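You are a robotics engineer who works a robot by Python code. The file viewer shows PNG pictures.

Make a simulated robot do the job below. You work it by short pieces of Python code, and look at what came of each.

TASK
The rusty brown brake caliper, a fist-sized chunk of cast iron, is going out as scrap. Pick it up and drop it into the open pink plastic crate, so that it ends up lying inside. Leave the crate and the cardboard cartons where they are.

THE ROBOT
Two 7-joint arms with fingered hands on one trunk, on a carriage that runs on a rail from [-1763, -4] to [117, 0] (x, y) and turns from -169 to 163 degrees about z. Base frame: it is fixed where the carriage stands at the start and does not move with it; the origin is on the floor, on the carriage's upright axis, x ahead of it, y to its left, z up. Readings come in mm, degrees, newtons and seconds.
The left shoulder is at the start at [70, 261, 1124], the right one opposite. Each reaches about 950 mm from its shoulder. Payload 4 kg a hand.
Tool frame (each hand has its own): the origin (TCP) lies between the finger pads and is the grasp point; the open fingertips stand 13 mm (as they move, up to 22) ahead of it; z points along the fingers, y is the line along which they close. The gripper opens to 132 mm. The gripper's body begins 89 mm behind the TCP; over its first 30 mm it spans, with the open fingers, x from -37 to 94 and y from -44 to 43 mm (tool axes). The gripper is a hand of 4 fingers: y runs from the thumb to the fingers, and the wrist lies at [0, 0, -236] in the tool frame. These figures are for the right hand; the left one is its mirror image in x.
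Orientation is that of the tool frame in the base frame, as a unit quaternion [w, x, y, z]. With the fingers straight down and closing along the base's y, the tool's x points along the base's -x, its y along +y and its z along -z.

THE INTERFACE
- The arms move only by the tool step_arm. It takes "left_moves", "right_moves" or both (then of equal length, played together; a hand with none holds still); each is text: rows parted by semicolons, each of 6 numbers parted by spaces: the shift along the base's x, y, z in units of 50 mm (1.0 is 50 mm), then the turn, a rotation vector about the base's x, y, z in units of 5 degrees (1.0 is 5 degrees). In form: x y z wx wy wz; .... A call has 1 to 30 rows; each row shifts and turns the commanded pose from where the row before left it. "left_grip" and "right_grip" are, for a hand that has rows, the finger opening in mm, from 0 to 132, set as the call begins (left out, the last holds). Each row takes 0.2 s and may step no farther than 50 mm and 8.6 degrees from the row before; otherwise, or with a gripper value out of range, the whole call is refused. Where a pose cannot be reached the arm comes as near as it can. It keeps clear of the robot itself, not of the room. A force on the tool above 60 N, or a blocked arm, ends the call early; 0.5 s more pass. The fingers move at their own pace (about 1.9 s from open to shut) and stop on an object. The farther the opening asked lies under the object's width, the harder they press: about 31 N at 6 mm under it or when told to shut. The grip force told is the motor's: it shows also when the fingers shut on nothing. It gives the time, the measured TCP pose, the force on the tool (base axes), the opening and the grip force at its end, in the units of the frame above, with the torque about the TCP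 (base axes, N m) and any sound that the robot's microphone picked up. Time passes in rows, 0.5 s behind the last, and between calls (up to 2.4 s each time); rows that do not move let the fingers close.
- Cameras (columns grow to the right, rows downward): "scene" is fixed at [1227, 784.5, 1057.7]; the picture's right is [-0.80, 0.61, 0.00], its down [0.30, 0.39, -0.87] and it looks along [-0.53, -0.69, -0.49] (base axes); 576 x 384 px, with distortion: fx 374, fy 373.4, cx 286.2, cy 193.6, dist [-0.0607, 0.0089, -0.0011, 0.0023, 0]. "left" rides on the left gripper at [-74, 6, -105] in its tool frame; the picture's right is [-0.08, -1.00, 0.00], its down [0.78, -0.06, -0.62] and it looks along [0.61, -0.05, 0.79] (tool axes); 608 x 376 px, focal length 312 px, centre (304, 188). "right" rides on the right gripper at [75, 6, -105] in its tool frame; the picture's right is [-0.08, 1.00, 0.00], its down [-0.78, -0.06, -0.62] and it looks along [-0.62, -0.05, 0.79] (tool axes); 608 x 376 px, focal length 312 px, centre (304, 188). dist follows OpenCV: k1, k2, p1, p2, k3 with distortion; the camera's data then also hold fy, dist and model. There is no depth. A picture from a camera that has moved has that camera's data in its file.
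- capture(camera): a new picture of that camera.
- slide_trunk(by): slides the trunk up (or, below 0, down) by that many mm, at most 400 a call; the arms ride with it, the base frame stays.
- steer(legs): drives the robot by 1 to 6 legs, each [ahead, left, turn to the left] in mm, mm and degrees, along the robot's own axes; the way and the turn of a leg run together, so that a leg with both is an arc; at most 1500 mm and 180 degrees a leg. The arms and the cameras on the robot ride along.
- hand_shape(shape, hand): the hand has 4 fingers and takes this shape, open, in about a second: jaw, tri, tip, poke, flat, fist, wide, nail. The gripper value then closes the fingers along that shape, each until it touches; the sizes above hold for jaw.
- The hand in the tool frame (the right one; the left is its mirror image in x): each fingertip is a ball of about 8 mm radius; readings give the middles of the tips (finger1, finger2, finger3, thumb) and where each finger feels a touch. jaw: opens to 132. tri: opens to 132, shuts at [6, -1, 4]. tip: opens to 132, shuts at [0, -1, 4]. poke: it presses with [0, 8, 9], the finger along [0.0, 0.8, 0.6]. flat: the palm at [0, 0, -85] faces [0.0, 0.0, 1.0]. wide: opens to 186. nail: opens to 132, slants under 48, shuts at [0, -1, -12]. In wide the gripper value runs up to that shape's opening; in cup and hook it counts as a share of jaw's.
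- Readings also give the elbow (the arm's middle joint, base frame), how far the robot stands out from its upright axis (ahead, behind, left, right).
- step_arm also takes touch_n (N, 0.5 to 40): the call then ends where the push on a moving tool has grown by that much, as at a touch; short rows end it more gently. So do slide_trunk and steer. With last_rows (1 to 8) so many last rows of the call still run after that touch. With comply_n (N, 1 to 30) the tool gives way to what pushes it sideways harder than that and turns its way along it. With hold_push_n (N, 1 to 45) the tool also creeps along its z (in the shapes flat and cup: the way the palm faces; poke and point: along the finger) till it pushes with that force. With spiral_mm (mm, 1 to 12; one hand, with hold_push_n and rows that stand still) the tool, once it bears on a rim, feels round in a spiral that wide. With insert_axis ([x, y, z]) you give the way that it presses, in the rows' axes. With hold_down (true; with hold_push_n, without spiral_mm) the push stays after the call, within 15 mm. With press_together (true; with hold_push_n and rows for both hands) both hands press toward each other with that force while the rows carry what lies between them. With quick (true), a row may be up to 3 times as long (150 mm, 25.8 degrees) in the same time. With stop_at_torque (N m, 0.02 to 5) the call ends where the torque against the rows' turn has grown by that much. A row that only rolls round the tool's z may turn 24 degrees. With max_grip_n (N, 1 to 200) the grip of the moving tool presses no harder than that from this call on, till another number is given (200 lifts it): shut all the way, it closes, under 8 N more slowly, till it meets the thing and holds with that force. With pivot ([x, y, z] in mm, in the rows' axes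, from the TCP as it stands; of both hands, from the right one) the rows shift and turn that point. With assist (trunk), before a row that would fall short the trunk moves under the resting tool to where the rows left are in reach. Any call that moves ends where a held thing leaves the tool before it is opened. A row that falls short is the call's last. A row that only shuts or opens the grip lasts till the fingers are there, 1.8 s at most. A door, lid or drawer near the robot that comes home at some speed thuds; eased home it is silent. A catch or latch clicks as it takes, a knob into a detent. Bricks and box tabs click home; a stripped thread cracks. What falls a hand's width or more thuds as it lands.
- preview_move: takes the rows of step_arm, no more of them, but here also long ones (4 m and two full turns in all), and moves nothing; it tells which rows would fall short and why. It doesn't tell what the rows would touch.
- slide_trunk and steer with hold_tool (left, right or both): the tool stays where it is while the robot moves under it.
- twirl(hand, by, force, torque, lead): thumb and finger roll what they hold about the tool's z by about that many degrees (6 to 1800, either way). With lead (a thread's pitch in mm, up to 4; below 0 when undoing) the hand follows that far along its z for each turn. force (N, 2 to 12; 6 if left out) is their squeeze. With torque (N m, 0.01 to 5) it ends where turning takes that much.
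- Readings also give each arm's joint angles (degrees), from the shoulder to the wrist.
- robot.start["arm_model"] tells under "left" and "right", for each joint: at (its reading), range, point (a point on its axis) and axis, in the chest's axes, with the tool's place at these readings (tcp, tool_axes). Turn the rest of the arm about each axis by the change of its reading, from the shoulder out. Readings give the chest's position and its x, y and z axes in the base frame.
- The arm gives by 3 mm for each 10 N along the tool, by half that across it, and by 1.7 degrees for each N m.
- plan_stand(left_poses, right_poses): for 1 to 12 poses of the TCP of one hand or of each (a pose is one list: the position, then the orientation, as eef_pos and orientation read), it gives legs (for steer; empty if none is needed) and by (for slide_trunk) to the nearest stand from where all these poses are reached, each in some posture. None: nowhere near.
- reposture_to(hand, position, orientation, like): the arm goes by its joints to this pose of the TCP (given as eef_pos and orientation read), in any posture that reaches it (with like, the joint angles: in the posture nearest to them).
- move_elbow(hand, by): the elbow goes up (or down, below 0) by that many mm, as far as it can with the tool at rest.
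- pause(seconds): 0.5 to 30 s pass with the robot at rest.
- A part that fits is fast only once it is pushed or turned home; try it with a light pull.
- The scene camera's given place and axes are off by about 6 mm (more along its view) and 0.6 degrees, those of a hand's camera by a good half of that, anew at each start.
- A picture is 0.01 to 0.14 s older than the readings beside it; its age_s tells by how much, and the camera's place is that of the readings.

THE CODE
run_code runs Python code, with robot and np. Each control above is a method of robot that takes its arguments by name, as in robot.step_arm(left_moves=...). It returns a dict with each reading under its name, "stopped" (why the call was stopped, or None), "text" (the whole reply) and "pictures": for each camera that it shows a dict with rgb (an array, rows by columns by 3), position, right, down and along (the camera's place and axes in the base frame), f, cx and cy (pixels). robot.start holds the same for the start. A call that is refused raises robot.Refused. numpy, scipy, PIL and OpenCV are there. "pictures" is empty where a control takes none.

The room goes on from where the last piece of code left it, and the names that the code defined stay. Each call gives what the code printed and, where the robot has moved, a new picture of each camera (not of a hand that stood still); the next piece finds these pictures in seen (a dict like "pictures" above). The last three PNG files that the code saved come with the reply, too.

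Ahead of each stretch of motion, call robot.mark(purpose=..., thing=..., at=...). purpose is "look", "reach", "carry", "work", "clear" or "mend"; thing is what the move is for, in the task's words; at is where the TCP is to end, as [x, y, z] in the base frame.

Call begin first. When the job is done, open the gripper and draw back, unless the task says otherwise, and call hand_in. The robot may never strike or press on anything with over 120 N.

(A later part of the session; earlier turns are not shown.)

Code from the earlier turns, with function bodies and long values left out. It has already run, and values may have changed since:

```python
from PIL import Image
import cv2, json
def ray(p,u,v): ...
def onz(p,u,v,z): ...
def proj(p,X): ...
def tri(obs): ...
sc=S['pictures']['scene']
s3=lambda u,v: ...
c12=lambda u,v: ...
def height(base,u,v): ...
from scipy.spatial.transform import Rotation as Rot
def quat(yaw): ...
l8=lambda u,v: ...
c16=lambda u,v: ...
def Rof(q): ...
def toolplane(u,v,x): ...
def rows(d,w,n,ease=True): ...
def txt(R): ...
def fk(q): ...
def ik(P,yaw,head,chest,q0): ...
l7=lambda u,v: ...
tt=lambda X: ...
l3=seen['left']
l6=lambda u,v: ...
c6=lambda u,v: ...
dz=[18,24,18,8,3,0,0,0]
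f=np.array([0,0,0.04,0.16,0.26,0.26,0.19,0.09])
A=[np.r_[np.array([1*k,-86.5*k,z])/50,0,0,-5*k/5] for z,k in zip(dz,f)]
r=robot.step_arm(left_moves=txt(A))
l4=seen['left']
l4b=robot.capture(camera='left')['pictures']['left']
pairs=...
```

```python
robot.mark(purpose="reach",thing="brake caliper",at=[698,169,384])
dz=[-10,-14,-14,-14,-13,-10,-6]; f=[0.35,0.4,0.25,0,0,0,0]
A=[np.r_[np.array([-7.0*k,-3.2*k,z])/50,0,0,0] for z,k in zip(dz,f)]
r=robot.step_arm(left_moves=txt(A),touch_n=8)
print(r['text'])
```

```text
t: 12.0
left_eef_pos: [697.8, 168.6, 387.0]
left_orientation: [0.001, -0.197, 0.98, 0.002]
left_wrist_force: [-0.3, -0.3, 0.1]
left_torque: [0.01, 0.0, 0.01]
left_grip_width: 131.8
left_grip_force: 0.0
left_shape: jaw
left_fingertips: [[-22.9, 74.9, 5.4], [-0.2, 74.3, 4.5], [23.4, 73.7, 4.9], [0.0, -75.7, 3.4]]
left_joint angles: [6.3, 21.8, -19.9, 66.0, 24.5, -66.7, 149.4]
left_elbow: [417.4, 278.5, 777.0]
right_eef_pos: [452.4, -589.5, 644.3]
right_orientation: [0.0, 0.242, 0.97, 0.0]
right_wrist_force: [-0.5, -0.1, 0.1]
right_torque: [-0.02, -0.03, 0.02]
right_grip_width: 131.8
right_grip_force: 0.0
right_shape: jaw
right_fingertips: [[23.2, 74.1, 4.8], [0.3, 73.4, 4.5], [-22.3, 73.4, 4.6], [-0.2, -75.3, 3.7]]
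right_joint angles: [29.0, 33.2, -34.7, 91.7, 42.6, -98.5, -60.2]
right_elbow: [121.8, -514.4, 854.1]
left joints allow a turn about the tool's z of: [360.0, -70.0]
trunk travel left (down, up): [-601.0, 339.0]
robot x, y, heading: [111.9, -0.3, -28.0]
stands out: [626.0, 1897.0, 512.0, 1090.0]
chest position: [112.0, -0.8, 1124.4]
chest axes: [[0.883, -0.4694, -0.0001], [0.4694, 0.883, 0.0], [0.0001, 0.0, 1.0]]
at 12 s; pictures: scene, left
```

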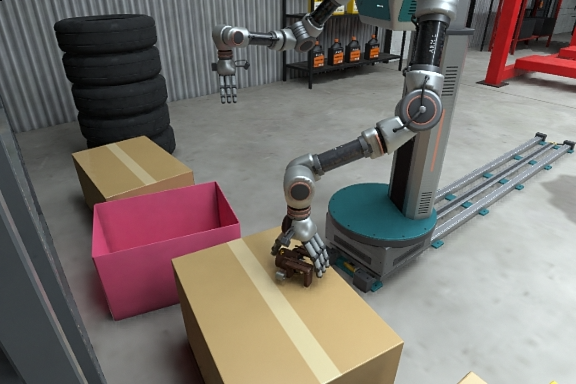

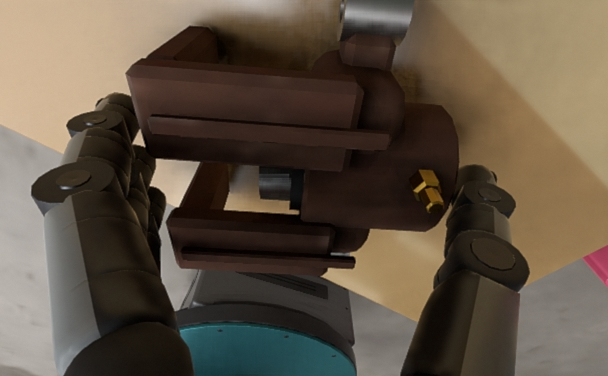

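```python
r=robot.step_arm(left_moves='0 0 0 0 0 0',left_grip=0)
print(r['text'])
```

```text
t: 13.5
left_eef_pos: [697.8, 168.3, 387.4]
left_orientation: [0.001, -0.197, 0.98, 0.002]
left_wrist_force: [-0.5, 0.0, 0.8]
left_mean force: [0.13, 0.17, 0.43]
left_torque: [0.02, -0.01, -0.01]
left_grip_width: 111.0
left_grip_force: 0.1
left_shape: jaw
left_fingertips: [[-22.8, 64.2, 4.7], [-0.3, 57.3, 5.9], [23.0, 64.1, 5.5], [-0.5, -69.2, 4.1]]
left_touch: [-, -, -, [-0.3, -55.9, -21.6]]
left_joint angles: [6.3, 21.8, -19.9, 66.1, 24.4, -66.8, 149.5]
left_elbow: [413.6, 280.3, 778.2]
right_eef_pos: [452.3, -589.5, 644.3]
right_orientation: [0.0, 0.242, 0.97, 0.0]
right_wrist_force: [0.9, 0.1, -0.3]
right_mean force: [0.05, -0.09, -0.09]
right_torque: [-0.02, -0.02, 0.0]
right_grip_width: 131.8
right_grip_force: 0.1
right_shape: jaw
right_fingertips: [[23.2, 74.1, 4.8], [0.3, 73.4, 4.5], [-22.3, 73.4, 4.6], [-0.2, -75.3, 3.7]]
right_joint angles: [29.0, 33.2, -34.7, 91.7, 42.6, -98.5, -60.2]
right_elbow: [121.8, -514.4, 854.1]
left joints allow a turn about the tool's z of: [360.0, -70.0]
trunk travel left (down, up): [-601.0, 339.0]
robot x, y, heading: [111.9, -0.3, -28.0]
stands out: [626.0, 1897.0, 511.0, 1090.0]
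chest position: [111.9, -0.7, 1124.4]
chest axes: [[0.883, -0.4694, 0.0], [0.4694, 0.883, 0.0], [0.0, 0.0, 1.0]]
at 13 s; pictures: scene, left
```

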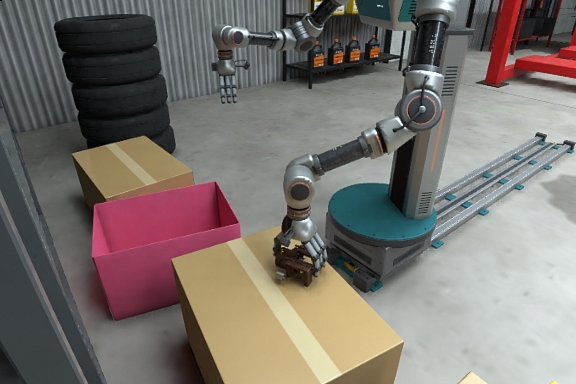

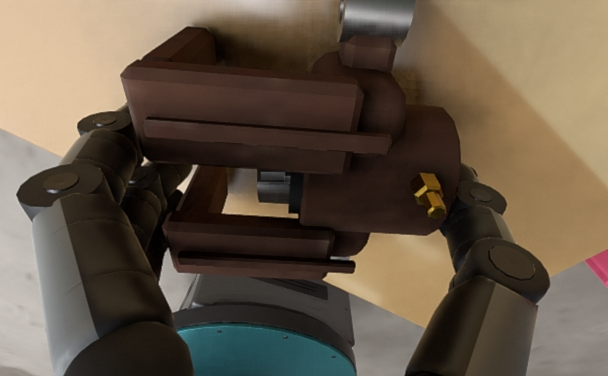

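```python
c=robot.capture(camera='left')
print(c['text'])
Image.fromarray(c['pictures']['left']['rgb']).resize((1824,1128),Image.BICUBIC).point(lambda v:int(255*(v/255)**0.6)).save('l.png')
```

```text
taken
at 13 s; pictures: l.png
```

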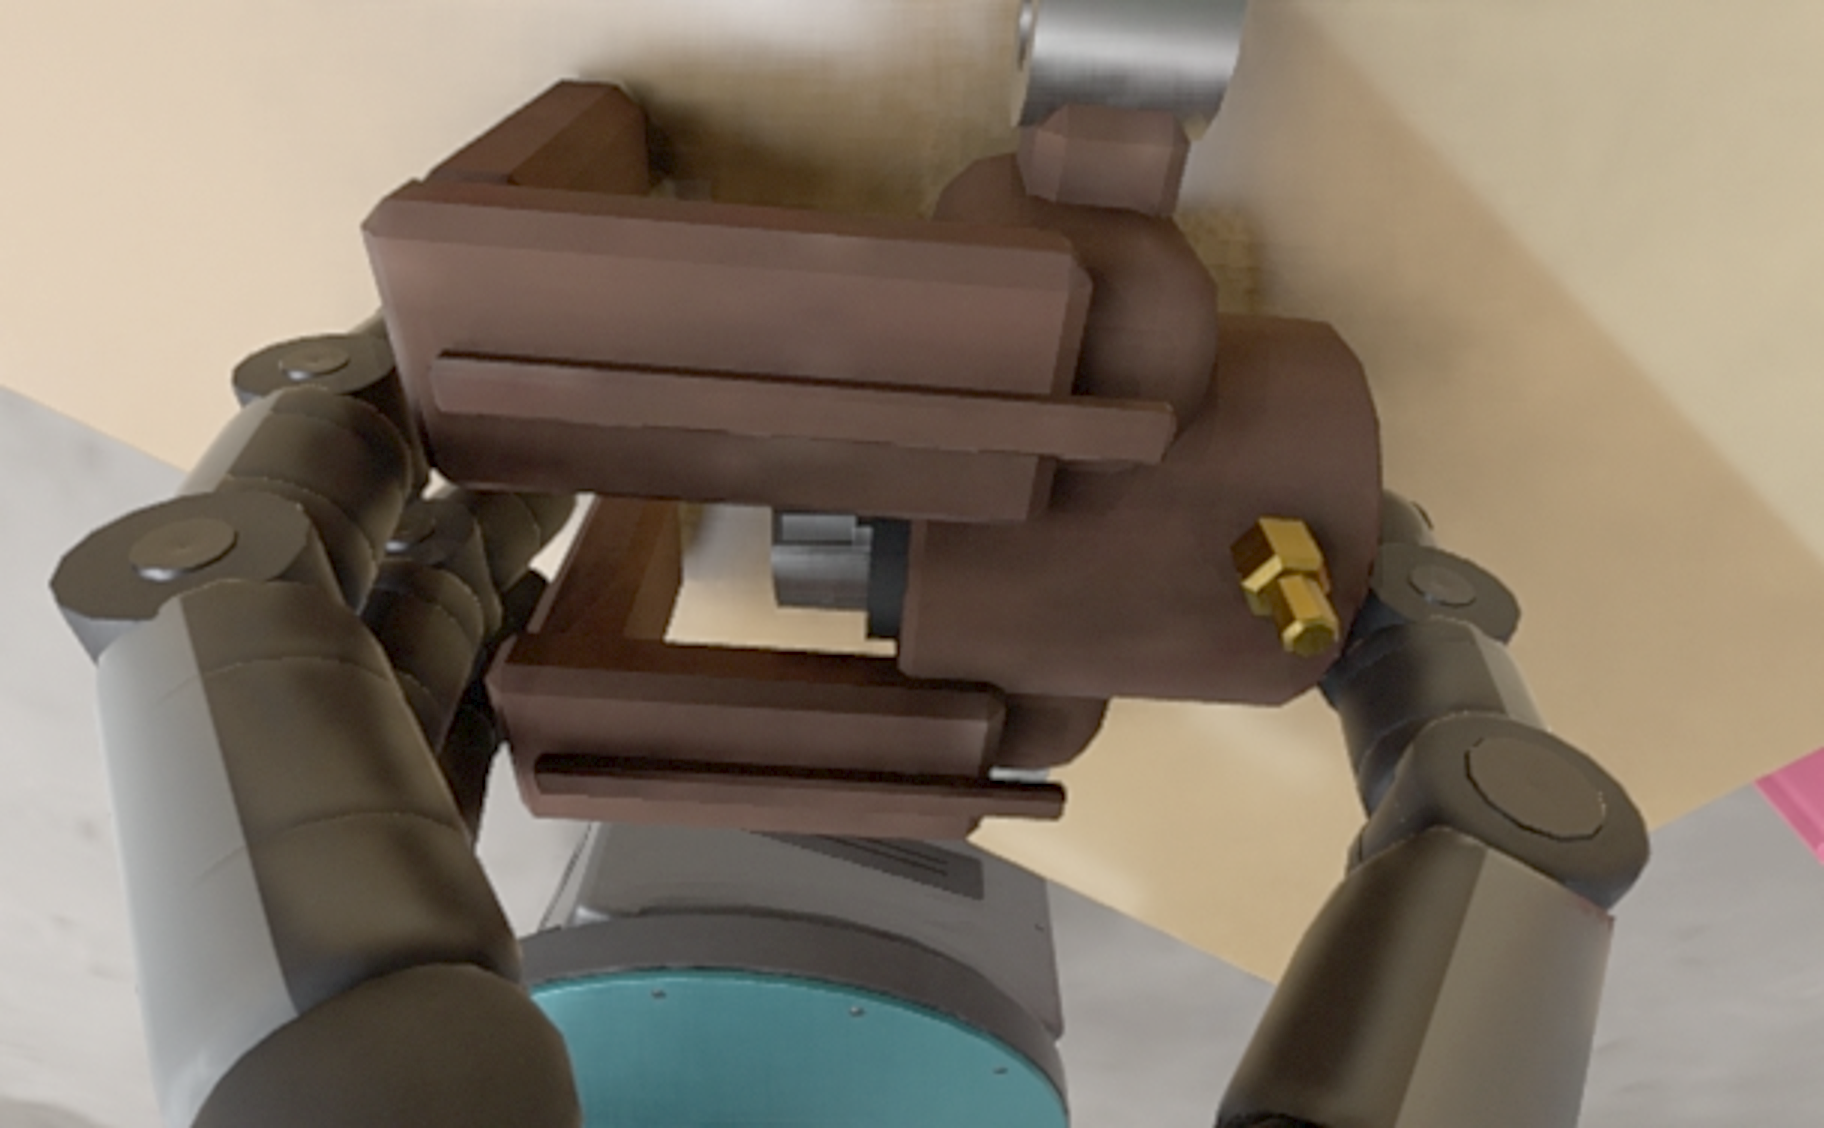

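```python
r=robot.pause(seconds=0.5)
print('\n'.join(l for l in r['text'].split('\n') if not l.startswith('right')))
```

```text
t: 14.0
left_eef_pos: [697.7, 168.4, 387.2]
left_orientation: [0.001, -0.197, 0.98, 0.001]
left_wrist_force: [0.4, -0.4, -0.8]
left_mean force: [-0.02, -0.04, 0.18]
left_torque: [0.01, 0.0, 0.02]
left_grip_width: 108.7
left_grip_force: 0.0
left_shape: jaw
left_fingertips: [[-22.8, 64.2, 4.7], [0.4, 50.7, 5.3], [23.0, 64.1, 5.5], [-0.5, -69.2, 4.1]]
left_joint angles: [6.3, 21.8, -19.9, 66.0, 24.5, -66.7, 149.5]
left_elbow: [414.5, 281.8, 781.4]
trunk travel left (down, up): [-601.0, 339.0]
robot x, y, heading: [111.9, -0.3, -28.0]
stands out: [626.0, 1897.0, 512.0, 1090.0]
chest position: [111.9, -0.7, 1124.4]
chest axes: [[0.883, -0.4694, 0.0], [0.4694, 0.883, 0.0], [0.0, 0.0, 1.0]]
at 14 s; pictures: scene
```

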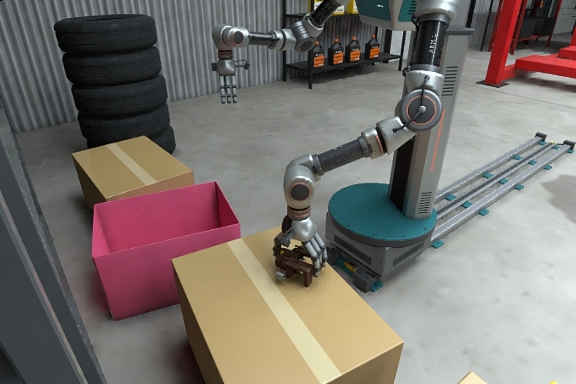

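```python
def show(r): print('\n'.join(l for l in r['text'].split('\n') if not l.startswith('right') and not l.startswith('chest axes')))
for i in range(6):
    r=robot.pause(seconds=0.5)
    print(r['t'],r['left_grip_width'],r['left_grip_force'],r['left_fingertips'],r.get('left_touch'))
    if r['left_grip_force']>25: break
show(r)
```

```text
14.5 105.4 0.1 [[-22.8, 64.2, 4.7], [0.0, 43.9, 4.9], [23.0, 64.1, 5.5], [-0.5, -69.2, 4.1]] [None, None, None, [0.3, -56.0, -22.0]]
15.0 102.3 0.1 [[-22.8, 64.2, 4.7], [0.5, 37.6, 4.4], [23.0, 64.1, 5.5], [-0.5, -69.2, 4.1]] [None, None, None, [0.4, -56.1, -22.4]]
15.6 98.8 0.0 [[-22.8, 64.2, 4.7], [0.2, 29.3, 5.7], [23.0, 64.1, 5.5], [-0.5, -69.2, 4.1]] [None, None, None, [-0.6, -54.2, -22.0]]
16.1 94.5 0.0 [[-22.8, 64.2, 4.7], [-0.3, 20.7, 5.4], [23.0, 64.1, 5.5], [-0.5, -69.2, 4.1]] [None, None, None, [0.0, -56.5, -21.9]]
16.6 91.1 31.1 [[-22.8, 64.2, 4.7], [-0.4, 19.5, 6.5], [23.0, 64.1, 5.5], [0.2, -65.3, 3.9]] [[-22.4, 57.1, 4.8], [1.9, 19.8, -3.9], [22.1, 56.4, 4.7], [0.2, -55.1, -20.6]]
t: 16.6
left_eef_pos: [697.9, 168.1, 386.8]
left_orientation: [0.001, -0.197, 0.98, 0.002]
left_wrist_force: [1.8, -2.1, 0.0]
left_mean force: [0.95, -0.39, 0.29]
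left_torque: [0.21, 0.12, 0.0]
left_grip_width: 91.1
left_grip_force: 31.1
left_shape: jaw
left_fingertips: [[-22.8, 64.2, 4.7], [-0.4, 19.5, 6.5], [23.0, 64.1, 5.5], [0.2, -65.3, 3.9]]
left_touch: [[-22.4, 57.1, 4.8], [1.9, 19.8, -3.9], [22.1, 56.4, 4.7], [0.2, -55.1, -20.6]]
left_joint angles: [6.4, 21.7, -19.9, 65.9, 24.4, -66.7, 149.5]
left_elbow: [417.5, 277.3, 778.3]
trunk travel left (down, up): [-601.0, 339.0]
robot x, y, heading: [111.9, -0.3, -28.0]
stands out: [626.0, 1897.0, 511.0, 1090.0]
chest position: [112.1, -0.7, 1124.3]
at 17 s; pictures: scene, left
```

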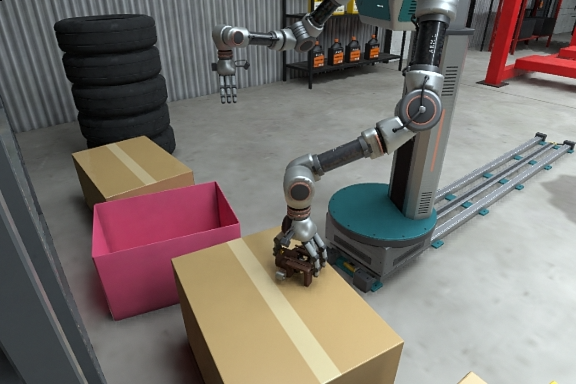

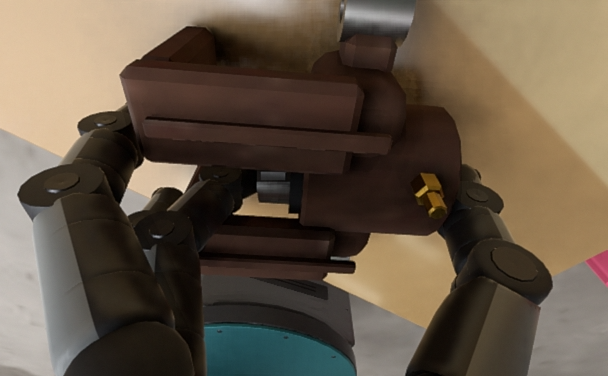

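```python
l5=seen['left']
robot.mark(purpose="carry",thing="brake caliper",at=[790,-410,120])
A=[np.r_[0,0,z/50,0,0,0] for z in (3,5,7,9,9,7)]
r=robot.step_arm(left_moves=txt(A))
show(r);print(r['stopped'])
```

```text
t: 18.2
left_eef_pos: [697.0, 169.2, 425.8]
left_orientation: [-0.004, -0.196, 0.98, 0.002]
left_wrist_force: [0.0, -0.8, -21.3]
left_torque: [0.08, 0.11, 0.01]
left_grip_width: 86.2
left_grip_force: 30.6
left_shape: jaw
left_fingertips: [[-22.8, 64.2, 4.7], [-0.1, 18.6, 5.2], [23.3, 65.1, 4.7], [0.4, -59.9, 3.3]]
left_touch: [[-23.0, 59.3, 4.4], [0.0, 21.2, -5.2], [23.6, 58.3, 4.5], [0.1, -53.5, -19.3]]
left_joint angles: [3.2, 24.3, -18.1, 77.1, 25.2, -74.1, 151.7]
left_elbow: [406.1, 304.5, 782.4]
left joints allow a turn about the tool's z of: [360.0, -60.0]
trunk travel left (down, up): [-601.0, 339.0]
robot x, y, heading: [112.0, -0.3, -28.0]
stands out: [627.0, 1897.0, 512.0, 1090.0]
chest position: [114.3, 0.2, 1123.9]
None
at 18 s; pictures: scene, left
```

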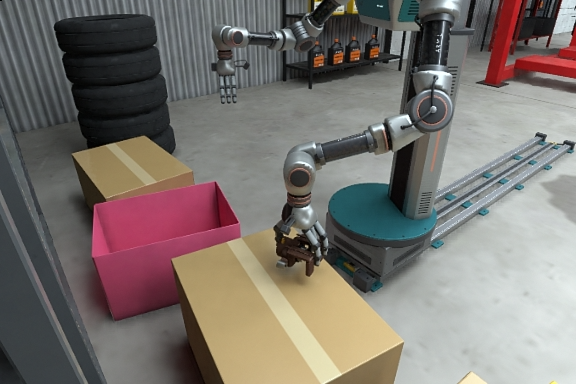

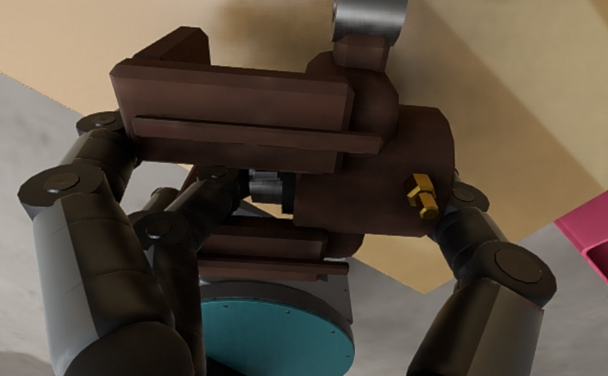

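```python
l6p=seen['left']
q=np.array(r['left_joint angles']);ch=np.array(r['chest position'])
for P in ([720,176,460],[780,193,485],[849,213,495]):
    q,e=ik(P,22.7,-28,ch,q);print(P,q,e)
Rz=Rot.from_euler('z',-47,degrees=True).as_matrix();c0=np.array([112,0,0])
mv=lambda X:Rz@(np.array(X)-c0)+c0-[0,0,400]
print('after turn and slide: tcp',mv([849,213,495]),'elbow',mv(e),'right',mv(r['right_eef_pos']),mv(r['right_elbow']))
t=np.linspace(0,1,13);so=3*t**2-2*t**3;sz=np.clip(t*1.35,0,1);sz=0.6*(3*sz**2-2*sz**3)+0.4*sz
A=[np.r_[np.array([152*a,44*a,69*b])/50,0,0,0] for a,b in zip(np.diff(so),np.diff(sz))]
print(robot.preview_move(left_moves=txt(A))['text'])
```

```text
[720, 176, 460] [  4.3  26.5 -16.5  80.6  27.2 -78.5 151.1] [421.6 311.8 789.7]
[780, 193, 485] [ 12.5  28.7 -16.2  72.8  31.2 -79.6 146.1] [468.1 301.6 807.1]
[849, 213, 495] [ 25.7  28.9 -19.1  53.8  34.9 -75.6 137.4] [529.6 269.1 838.6]
after turn and slide: tcp [ 770.4 -393.7   95. ] elbow [ 593.6 -121.9  438.6] right [ -86.  -652.6  244.4] [-257.5 -358.   454.1]
every row is in reach
left fingertips at the last pose, as now bent (base frame): [[846.0, 281.0, 490.0], [842.0, 231.0, 490.0], [803.0, 264.0, 490.0], [872.0, 158.0, 492.0]]
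at 18 s; pictures: scene
```

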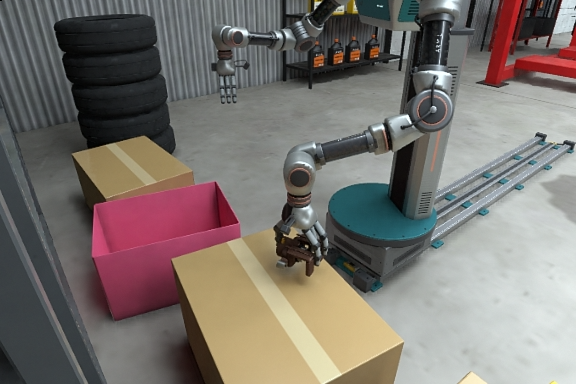

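```python
robot.mark(purpose="carry",thing="brake caliper",at=[770,-394,95])
r=robot.step_arm(left_moves=txt(A))
print(r['stopped'],r['left_eef_pos'],r['left_wrist_force'],r['left_grip_width'],r['left_grip_force'],r['left_fingertips'],r.get('left_touch'))
if r['stopped'] is None and r['left_grip_width']>83.5 and r['left_wrist_force'][2]<-17:
    r=robot.steer(legs=[[0,0,-47]])
    show(r);print(r['stopped'],r['right_eef_pos'])
```

```text
None [848.9, 214.0, 494.5] [0.1, 1.0, -20.7] 86.1 30.9 [[-22.8, 64.2, 4.7], [-0.1, 18.6, 5.2], [23.3, 65.1, 4.7], [0.4, -59.9, 3.3]] [[-22.6, 58.4, 4.8], [-0.3, 22.7, -4.6], [22.9, 58.9, 4.9], [0.2, -53.3, -18.2]]
t: 24.1
left_eef_pos: [771.2, -394.2, 493.1]
left_orientation: [-0.003, 0.212, 0.977, 0.003]
left_wrist_force: [0.6, -0.7, -22.5]
left_torque: [0.17, 0.05, 0.04]
left_grip_width: 86.2
left_grip_force: 31.2
left_shape: jaw
left_fingertips: [[-22.9, 65.2, 4.9], [0.5, 18.8, 6.8], [23.3, 65.1, 4.7], [0.4, -59.9, 3.3]]
left_touch: [[-23.0, 59.0, 5.0], [-0.1, 21.6, -5.1], [22.7, 58.8, 5.3], [0.4, -52.9, -19.3]]
left_joint angles: [26.4, 28.5, -18.4, 52.6, 34.4, -75.8, 136.6]
left_elbow: [590.5, -123.5, 840.4]
trunk travel left (down, up): [-602.0, 338.0]
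robot x, y, heading: [112.1, -1.4, -75.3]
stands out: [628.0, 649.0, 624.0, 2048.0]
chest position: [114.4, -3.1, 1125.1]
None [-87.2, -650.2, 644.5]
at 24 s; pictures: scene, right, left
```

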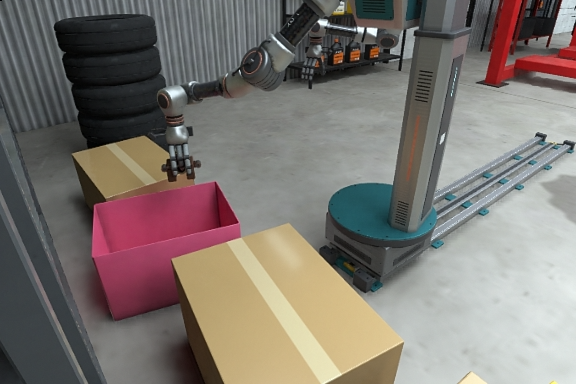

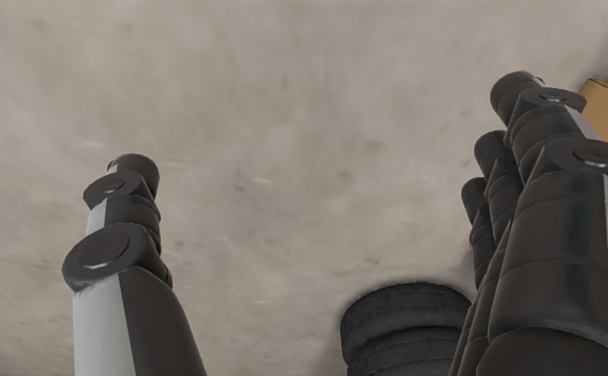

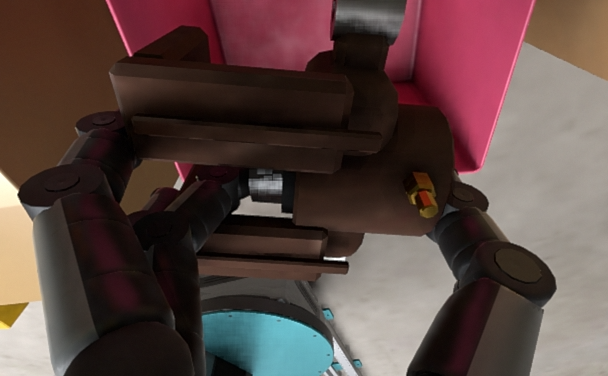

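```python
l8p=seen['left']
print('rim corner',onz(l8p,481,171,297),'rim pts',onz(l8p,533,0,297),onz(l8p,106,0,297),onz(l8p,183,178,297))
C=np.array([[1160,-323],[1073,-682],[584,-549],[672,-204]],float)
W=np.array(r['left_eef_pos'])+[0,0,236-400];E=np.array(r['left_elbow'])-[0,0,400]
pts=np.array([W+(E-W)*k for k in np.linspace(0,1,50)])
rim=np.array([np.r_[C[i]+(C[(i+1)%4]-C[i])*k,297] for i in range(4) for k in np.linspace(0,1,100)])
D=np.linalg.norm(pts[:,None]-rim[None],axis=2);print('forearm axis to rim',D.min(),pts[D.min(1).argmin()])
edge=np.array([[584+391*k,-46-59*k,350] for k in np.linspace(0,1,100)]+[[584+87*k,-46+544*k,350] for k in np.linspace(0,1,100)])
Sh=np.array([382,-1,724]);up=np.array([E+(Sh-E)*k for k in np.linspace(0,1,50)])
print('arm axis to carton',np.linalg.norm(np.r_[pts,up][:,None]-edge[None],axis=2).min())
Image.fromarray(seen['scene']['rgb']).crop((130,0,400,260)).resize((1350,1300),Image.BICUBIC).save('s.png')
```

```text
rim corner [ 569.4 -543.5  297. ] rim pts [ 739.6 -586.1  297. ] [ 861.5 -250.8  297. ] [ 680.5 -206.   297. ]
forearm axis to rim 89.02211927202653 [ 693.8 -278.2  376.8]
arm axis to carton 117.90214627527651
at 24 s; pictures: s.png
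```

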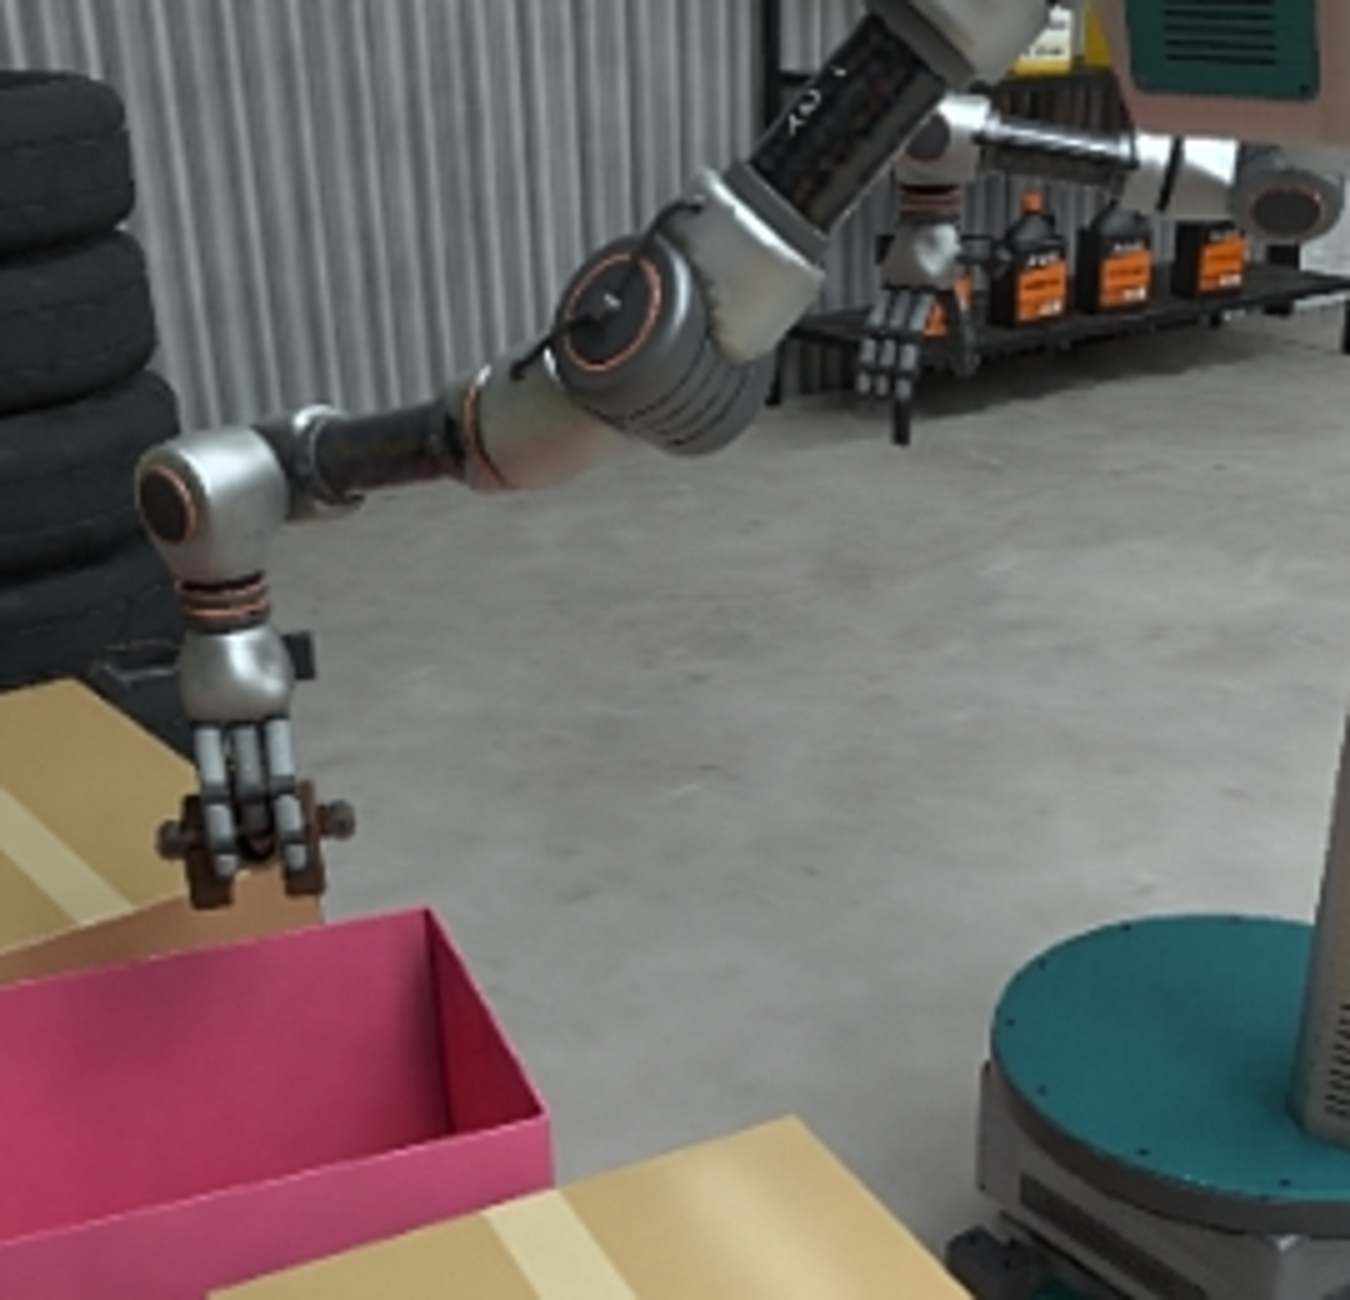

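```python
robot.mark(purpose="carry",thing="brake caliper",at=[771,-394,103])
r=robot.slide_trunk(by=-390)
show(r);print(r['stopped'],r['right_eef_pos'])
```

```text
t: 29.6
left_eef_pos: [770.3, -392.5, 105.1]
left_orientation: [-0.003, 0.212, 0.977, 0.003]
left_wrist_force: [-0.6, 0.4, -22.2]
left_torque: [0.18, 0.07, -0.01]
left_grip_width: 86.1
left_grip_force: 31.2
left_shape: jaw
left_fingertips: [[-22.9, 65.2, 4.9], [0.5, 18.8, 6.8], [23.3, 65.1, 4.7], [0.4, -59.9, 3.3]]
left_touch: [[-23.1, 58.9, 5.0], [-0.3, 21.9, -4.5], [22.8, 58.8, 5.6], [0.5, -52.9, -18.7]]
left_joint angles: [26.2, 28.4, -18.2, 52.7, 34.2, -75.8, 136.6]
left_elbow: [590.8, -123.9, 452.5]
trunk travel left (down, up): [-212.0, 728.0]
robot x, y, heading: [112.1, -1.4, -75.3]
stands out: [627.0, 648.0, 623.0, 2048.0]
chest position: [113.1, -1.5, 736.1]
None [-88.1, -651.1, 255.0]
at 30 s; pictures: scene, right, left
```

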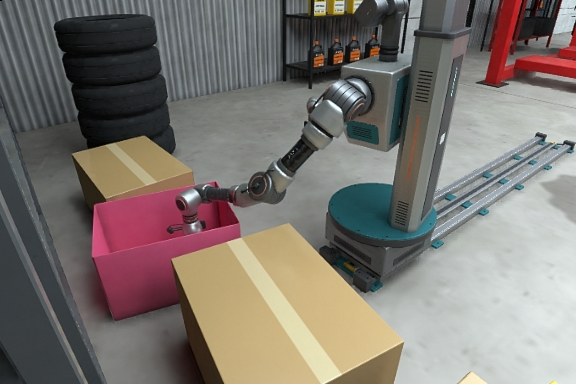

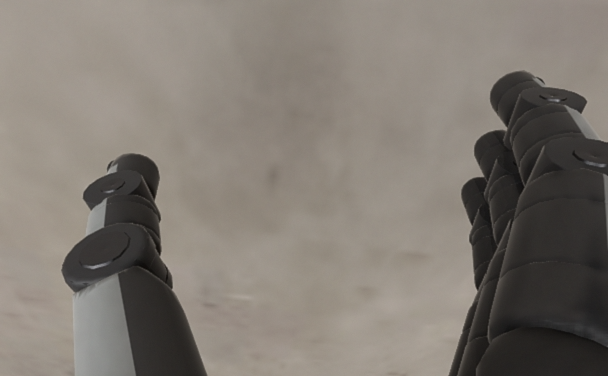

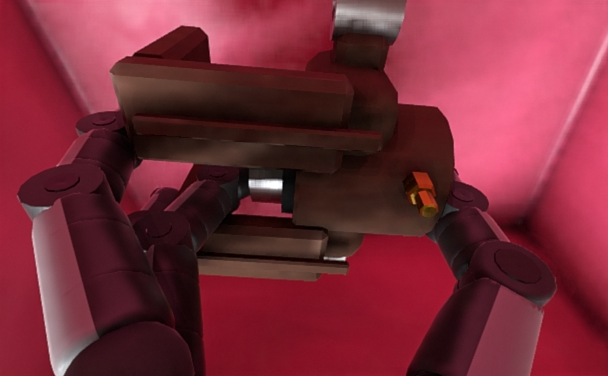

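```python
robot.mark(purpose="clear",thing="brake caliper",at=[770,-393,105])
r=robot.step_arm(left_moves='0 0 0 0 0 0',left_grip=132)
show(r);print(r['stopped'])
```

```text
t: 31.2
left_eef_pos: [770.5, -393.8, 106.7]
left_orientation: [-0.003, 0.212, 0.977, 0.003]
left_wrist_force: [0.3, -0.1, 0.0]
left_mean force: [0.1, 0.12, -5.9]
left_torque: [-0.02, -0.01, 0.02]
left_grip_width: 130.3
left_grip_force: 0.1
left_shape: jaw
left_fingertips: [[-23.6, 73.0, 4.9], [-0.4, 72.9, 4.9], [23.3, 74.7, 4.3], [0.1, -75.0, 3.3]]
left_joint angles: [26.7, 28.2, -18.3, 51.7, 34.3, -75.5, 136.1]
left_elbow: [590.5, -127.2, 451.3]
left joints allow a turn about the tool's z of: [320.0, -60.0]
trunk travel left (down, up): [-212.0, 728.0]
robot x, y, heading: [112.1, -1.4, -75.3]
stands out: [626.0, 648.0, 624.0, 2048.0]
chest position: [111.3, 0.9, 736.0]
None
at 31 s; pictures: scene, left
```

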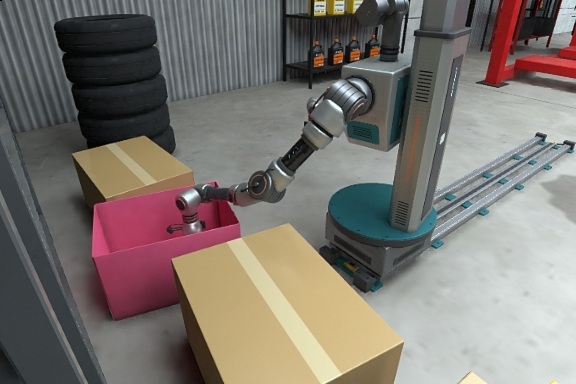

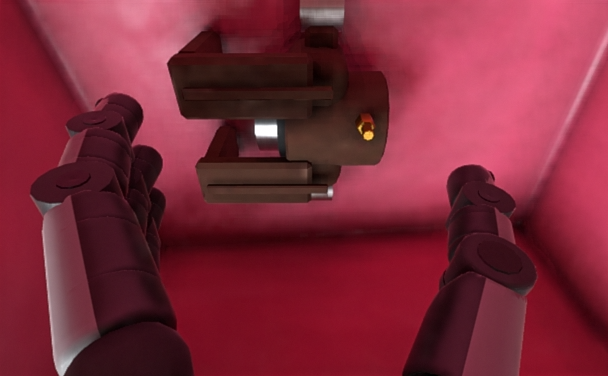

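```python
robot.mark(purpose="clear",thing="pink plastic crate",at=[770,-394,457])
r=robot.slide_trunk(by=350)
show(r);print(r['stopped'])
fin=robot.capture(camera='scene')['pictures']['scene']['rgb']
a=Image.fromarray(sc['rgb']).crop((50,110,430,384)).resize((950,685),Image.BICUBIC)
b=Image.fromarray(fin).crop((50,110,430,384)).resize((950,685),Image.BICUBIC)
Image.blend(a,b,0.5).resize((1520,1096)).save('blend.png')
```

```text
t: 36.0
left_eef_pos: [770.3, -394.1, 455.5]
left_orientation: [-0.003, 0.212, 0.977, 0.003]
left_wrist_force: [-0.1, -0.5, 0.3]
left_torque: [-0.02, -0.03, 0.0]
left_grip_width: 130.8
left_grip_force: 0.1
left_shape: jaw
left_fingertips: [[-23.6, 73.0, 4.9], [0.1, 74.6, 4.2], [23.3, 74.7, 4.3], [0.0, -75.8, 1.9]]
left_joint angles: [26.3, 28.6, -18.3, 53.0, 34.5, -76.2, 136.7]
left_elbow: [590.4, -125.9, 798.9]
trunk travel left (down, up): [-562.0, 378.0]
robot x, y, heading: [112.1, -1.4, -75.3]
stands out: [626.0, 648.0, 623.0, 2048.0]
chest position: [111.2, 0.0, 1082.3]
None
at 36 s; pictures: scene, right, left, blend.png
```

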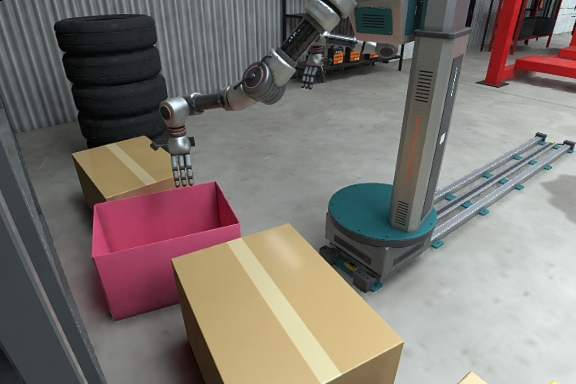

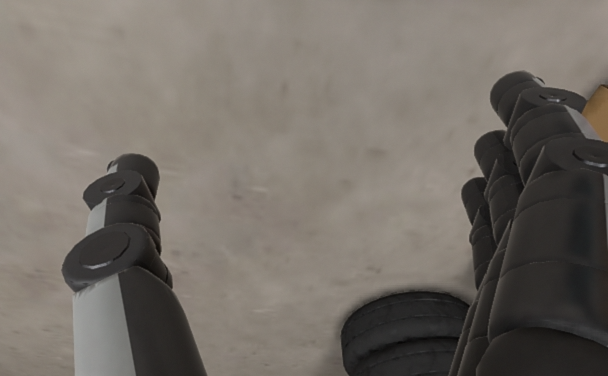

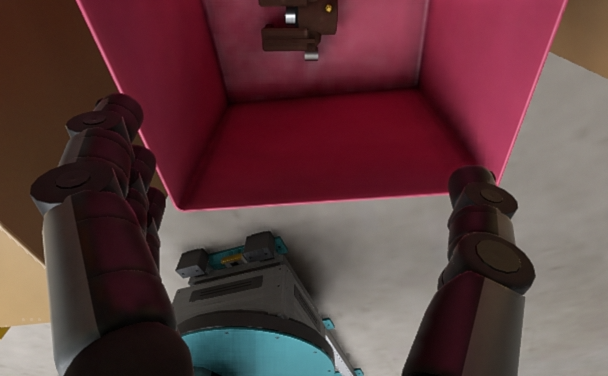

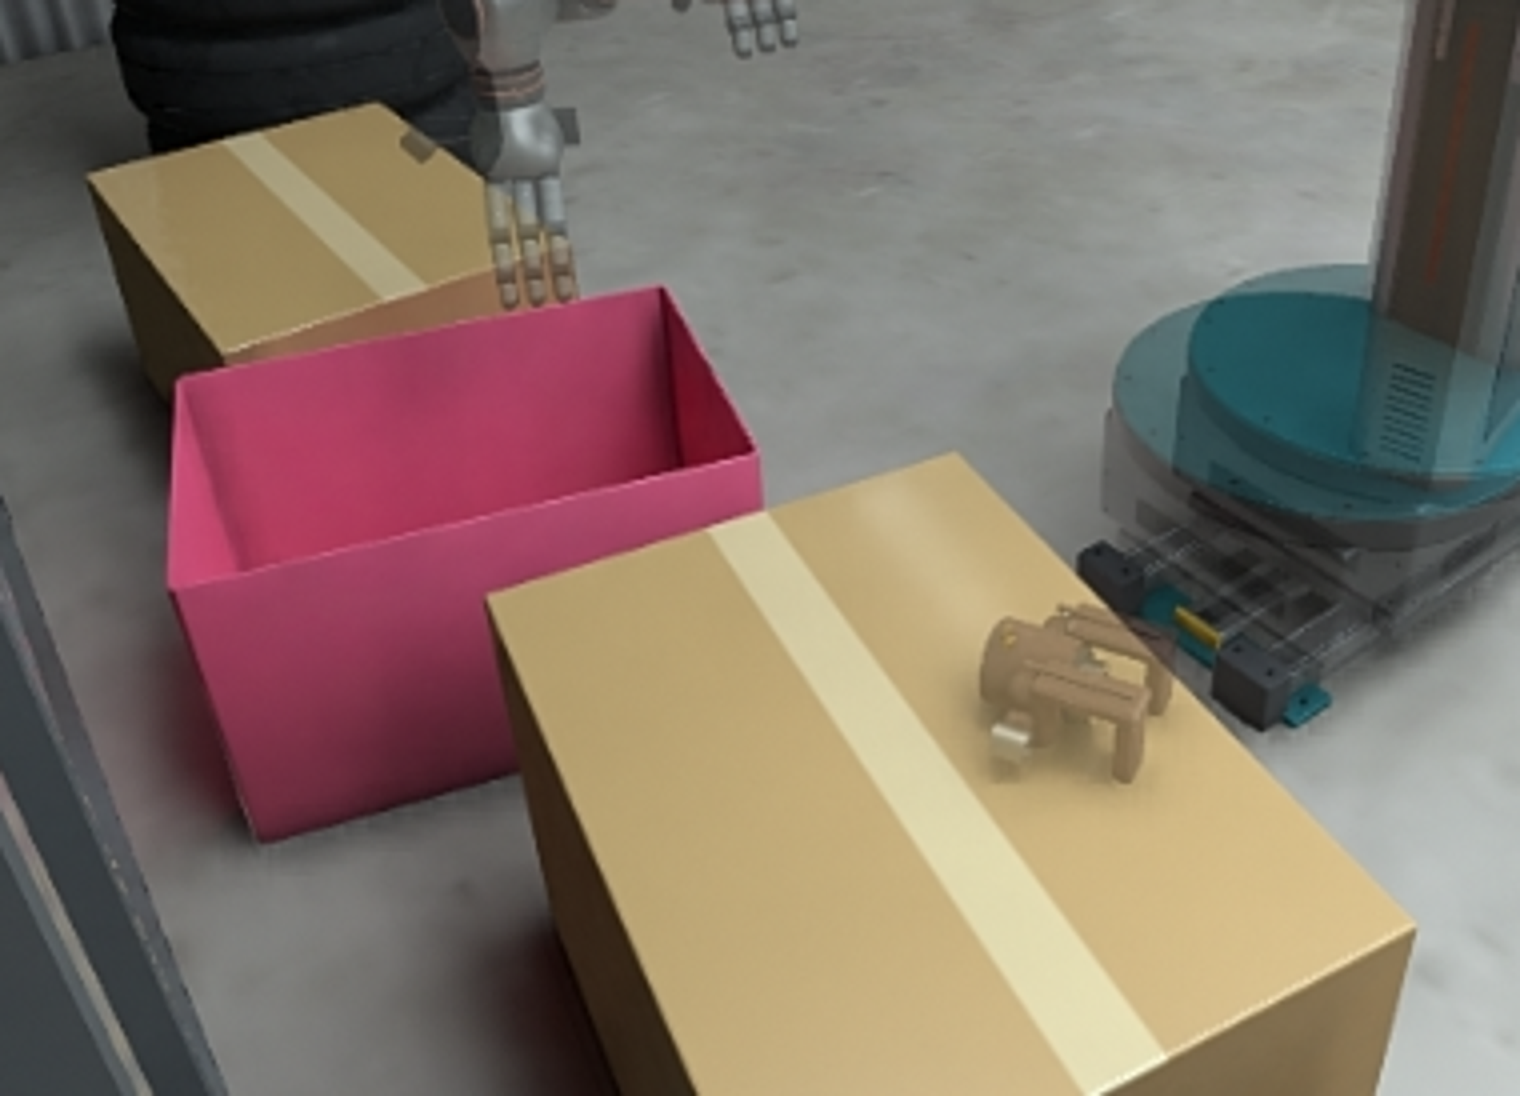

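Request:
hand_in()

```text
Handed in.
```

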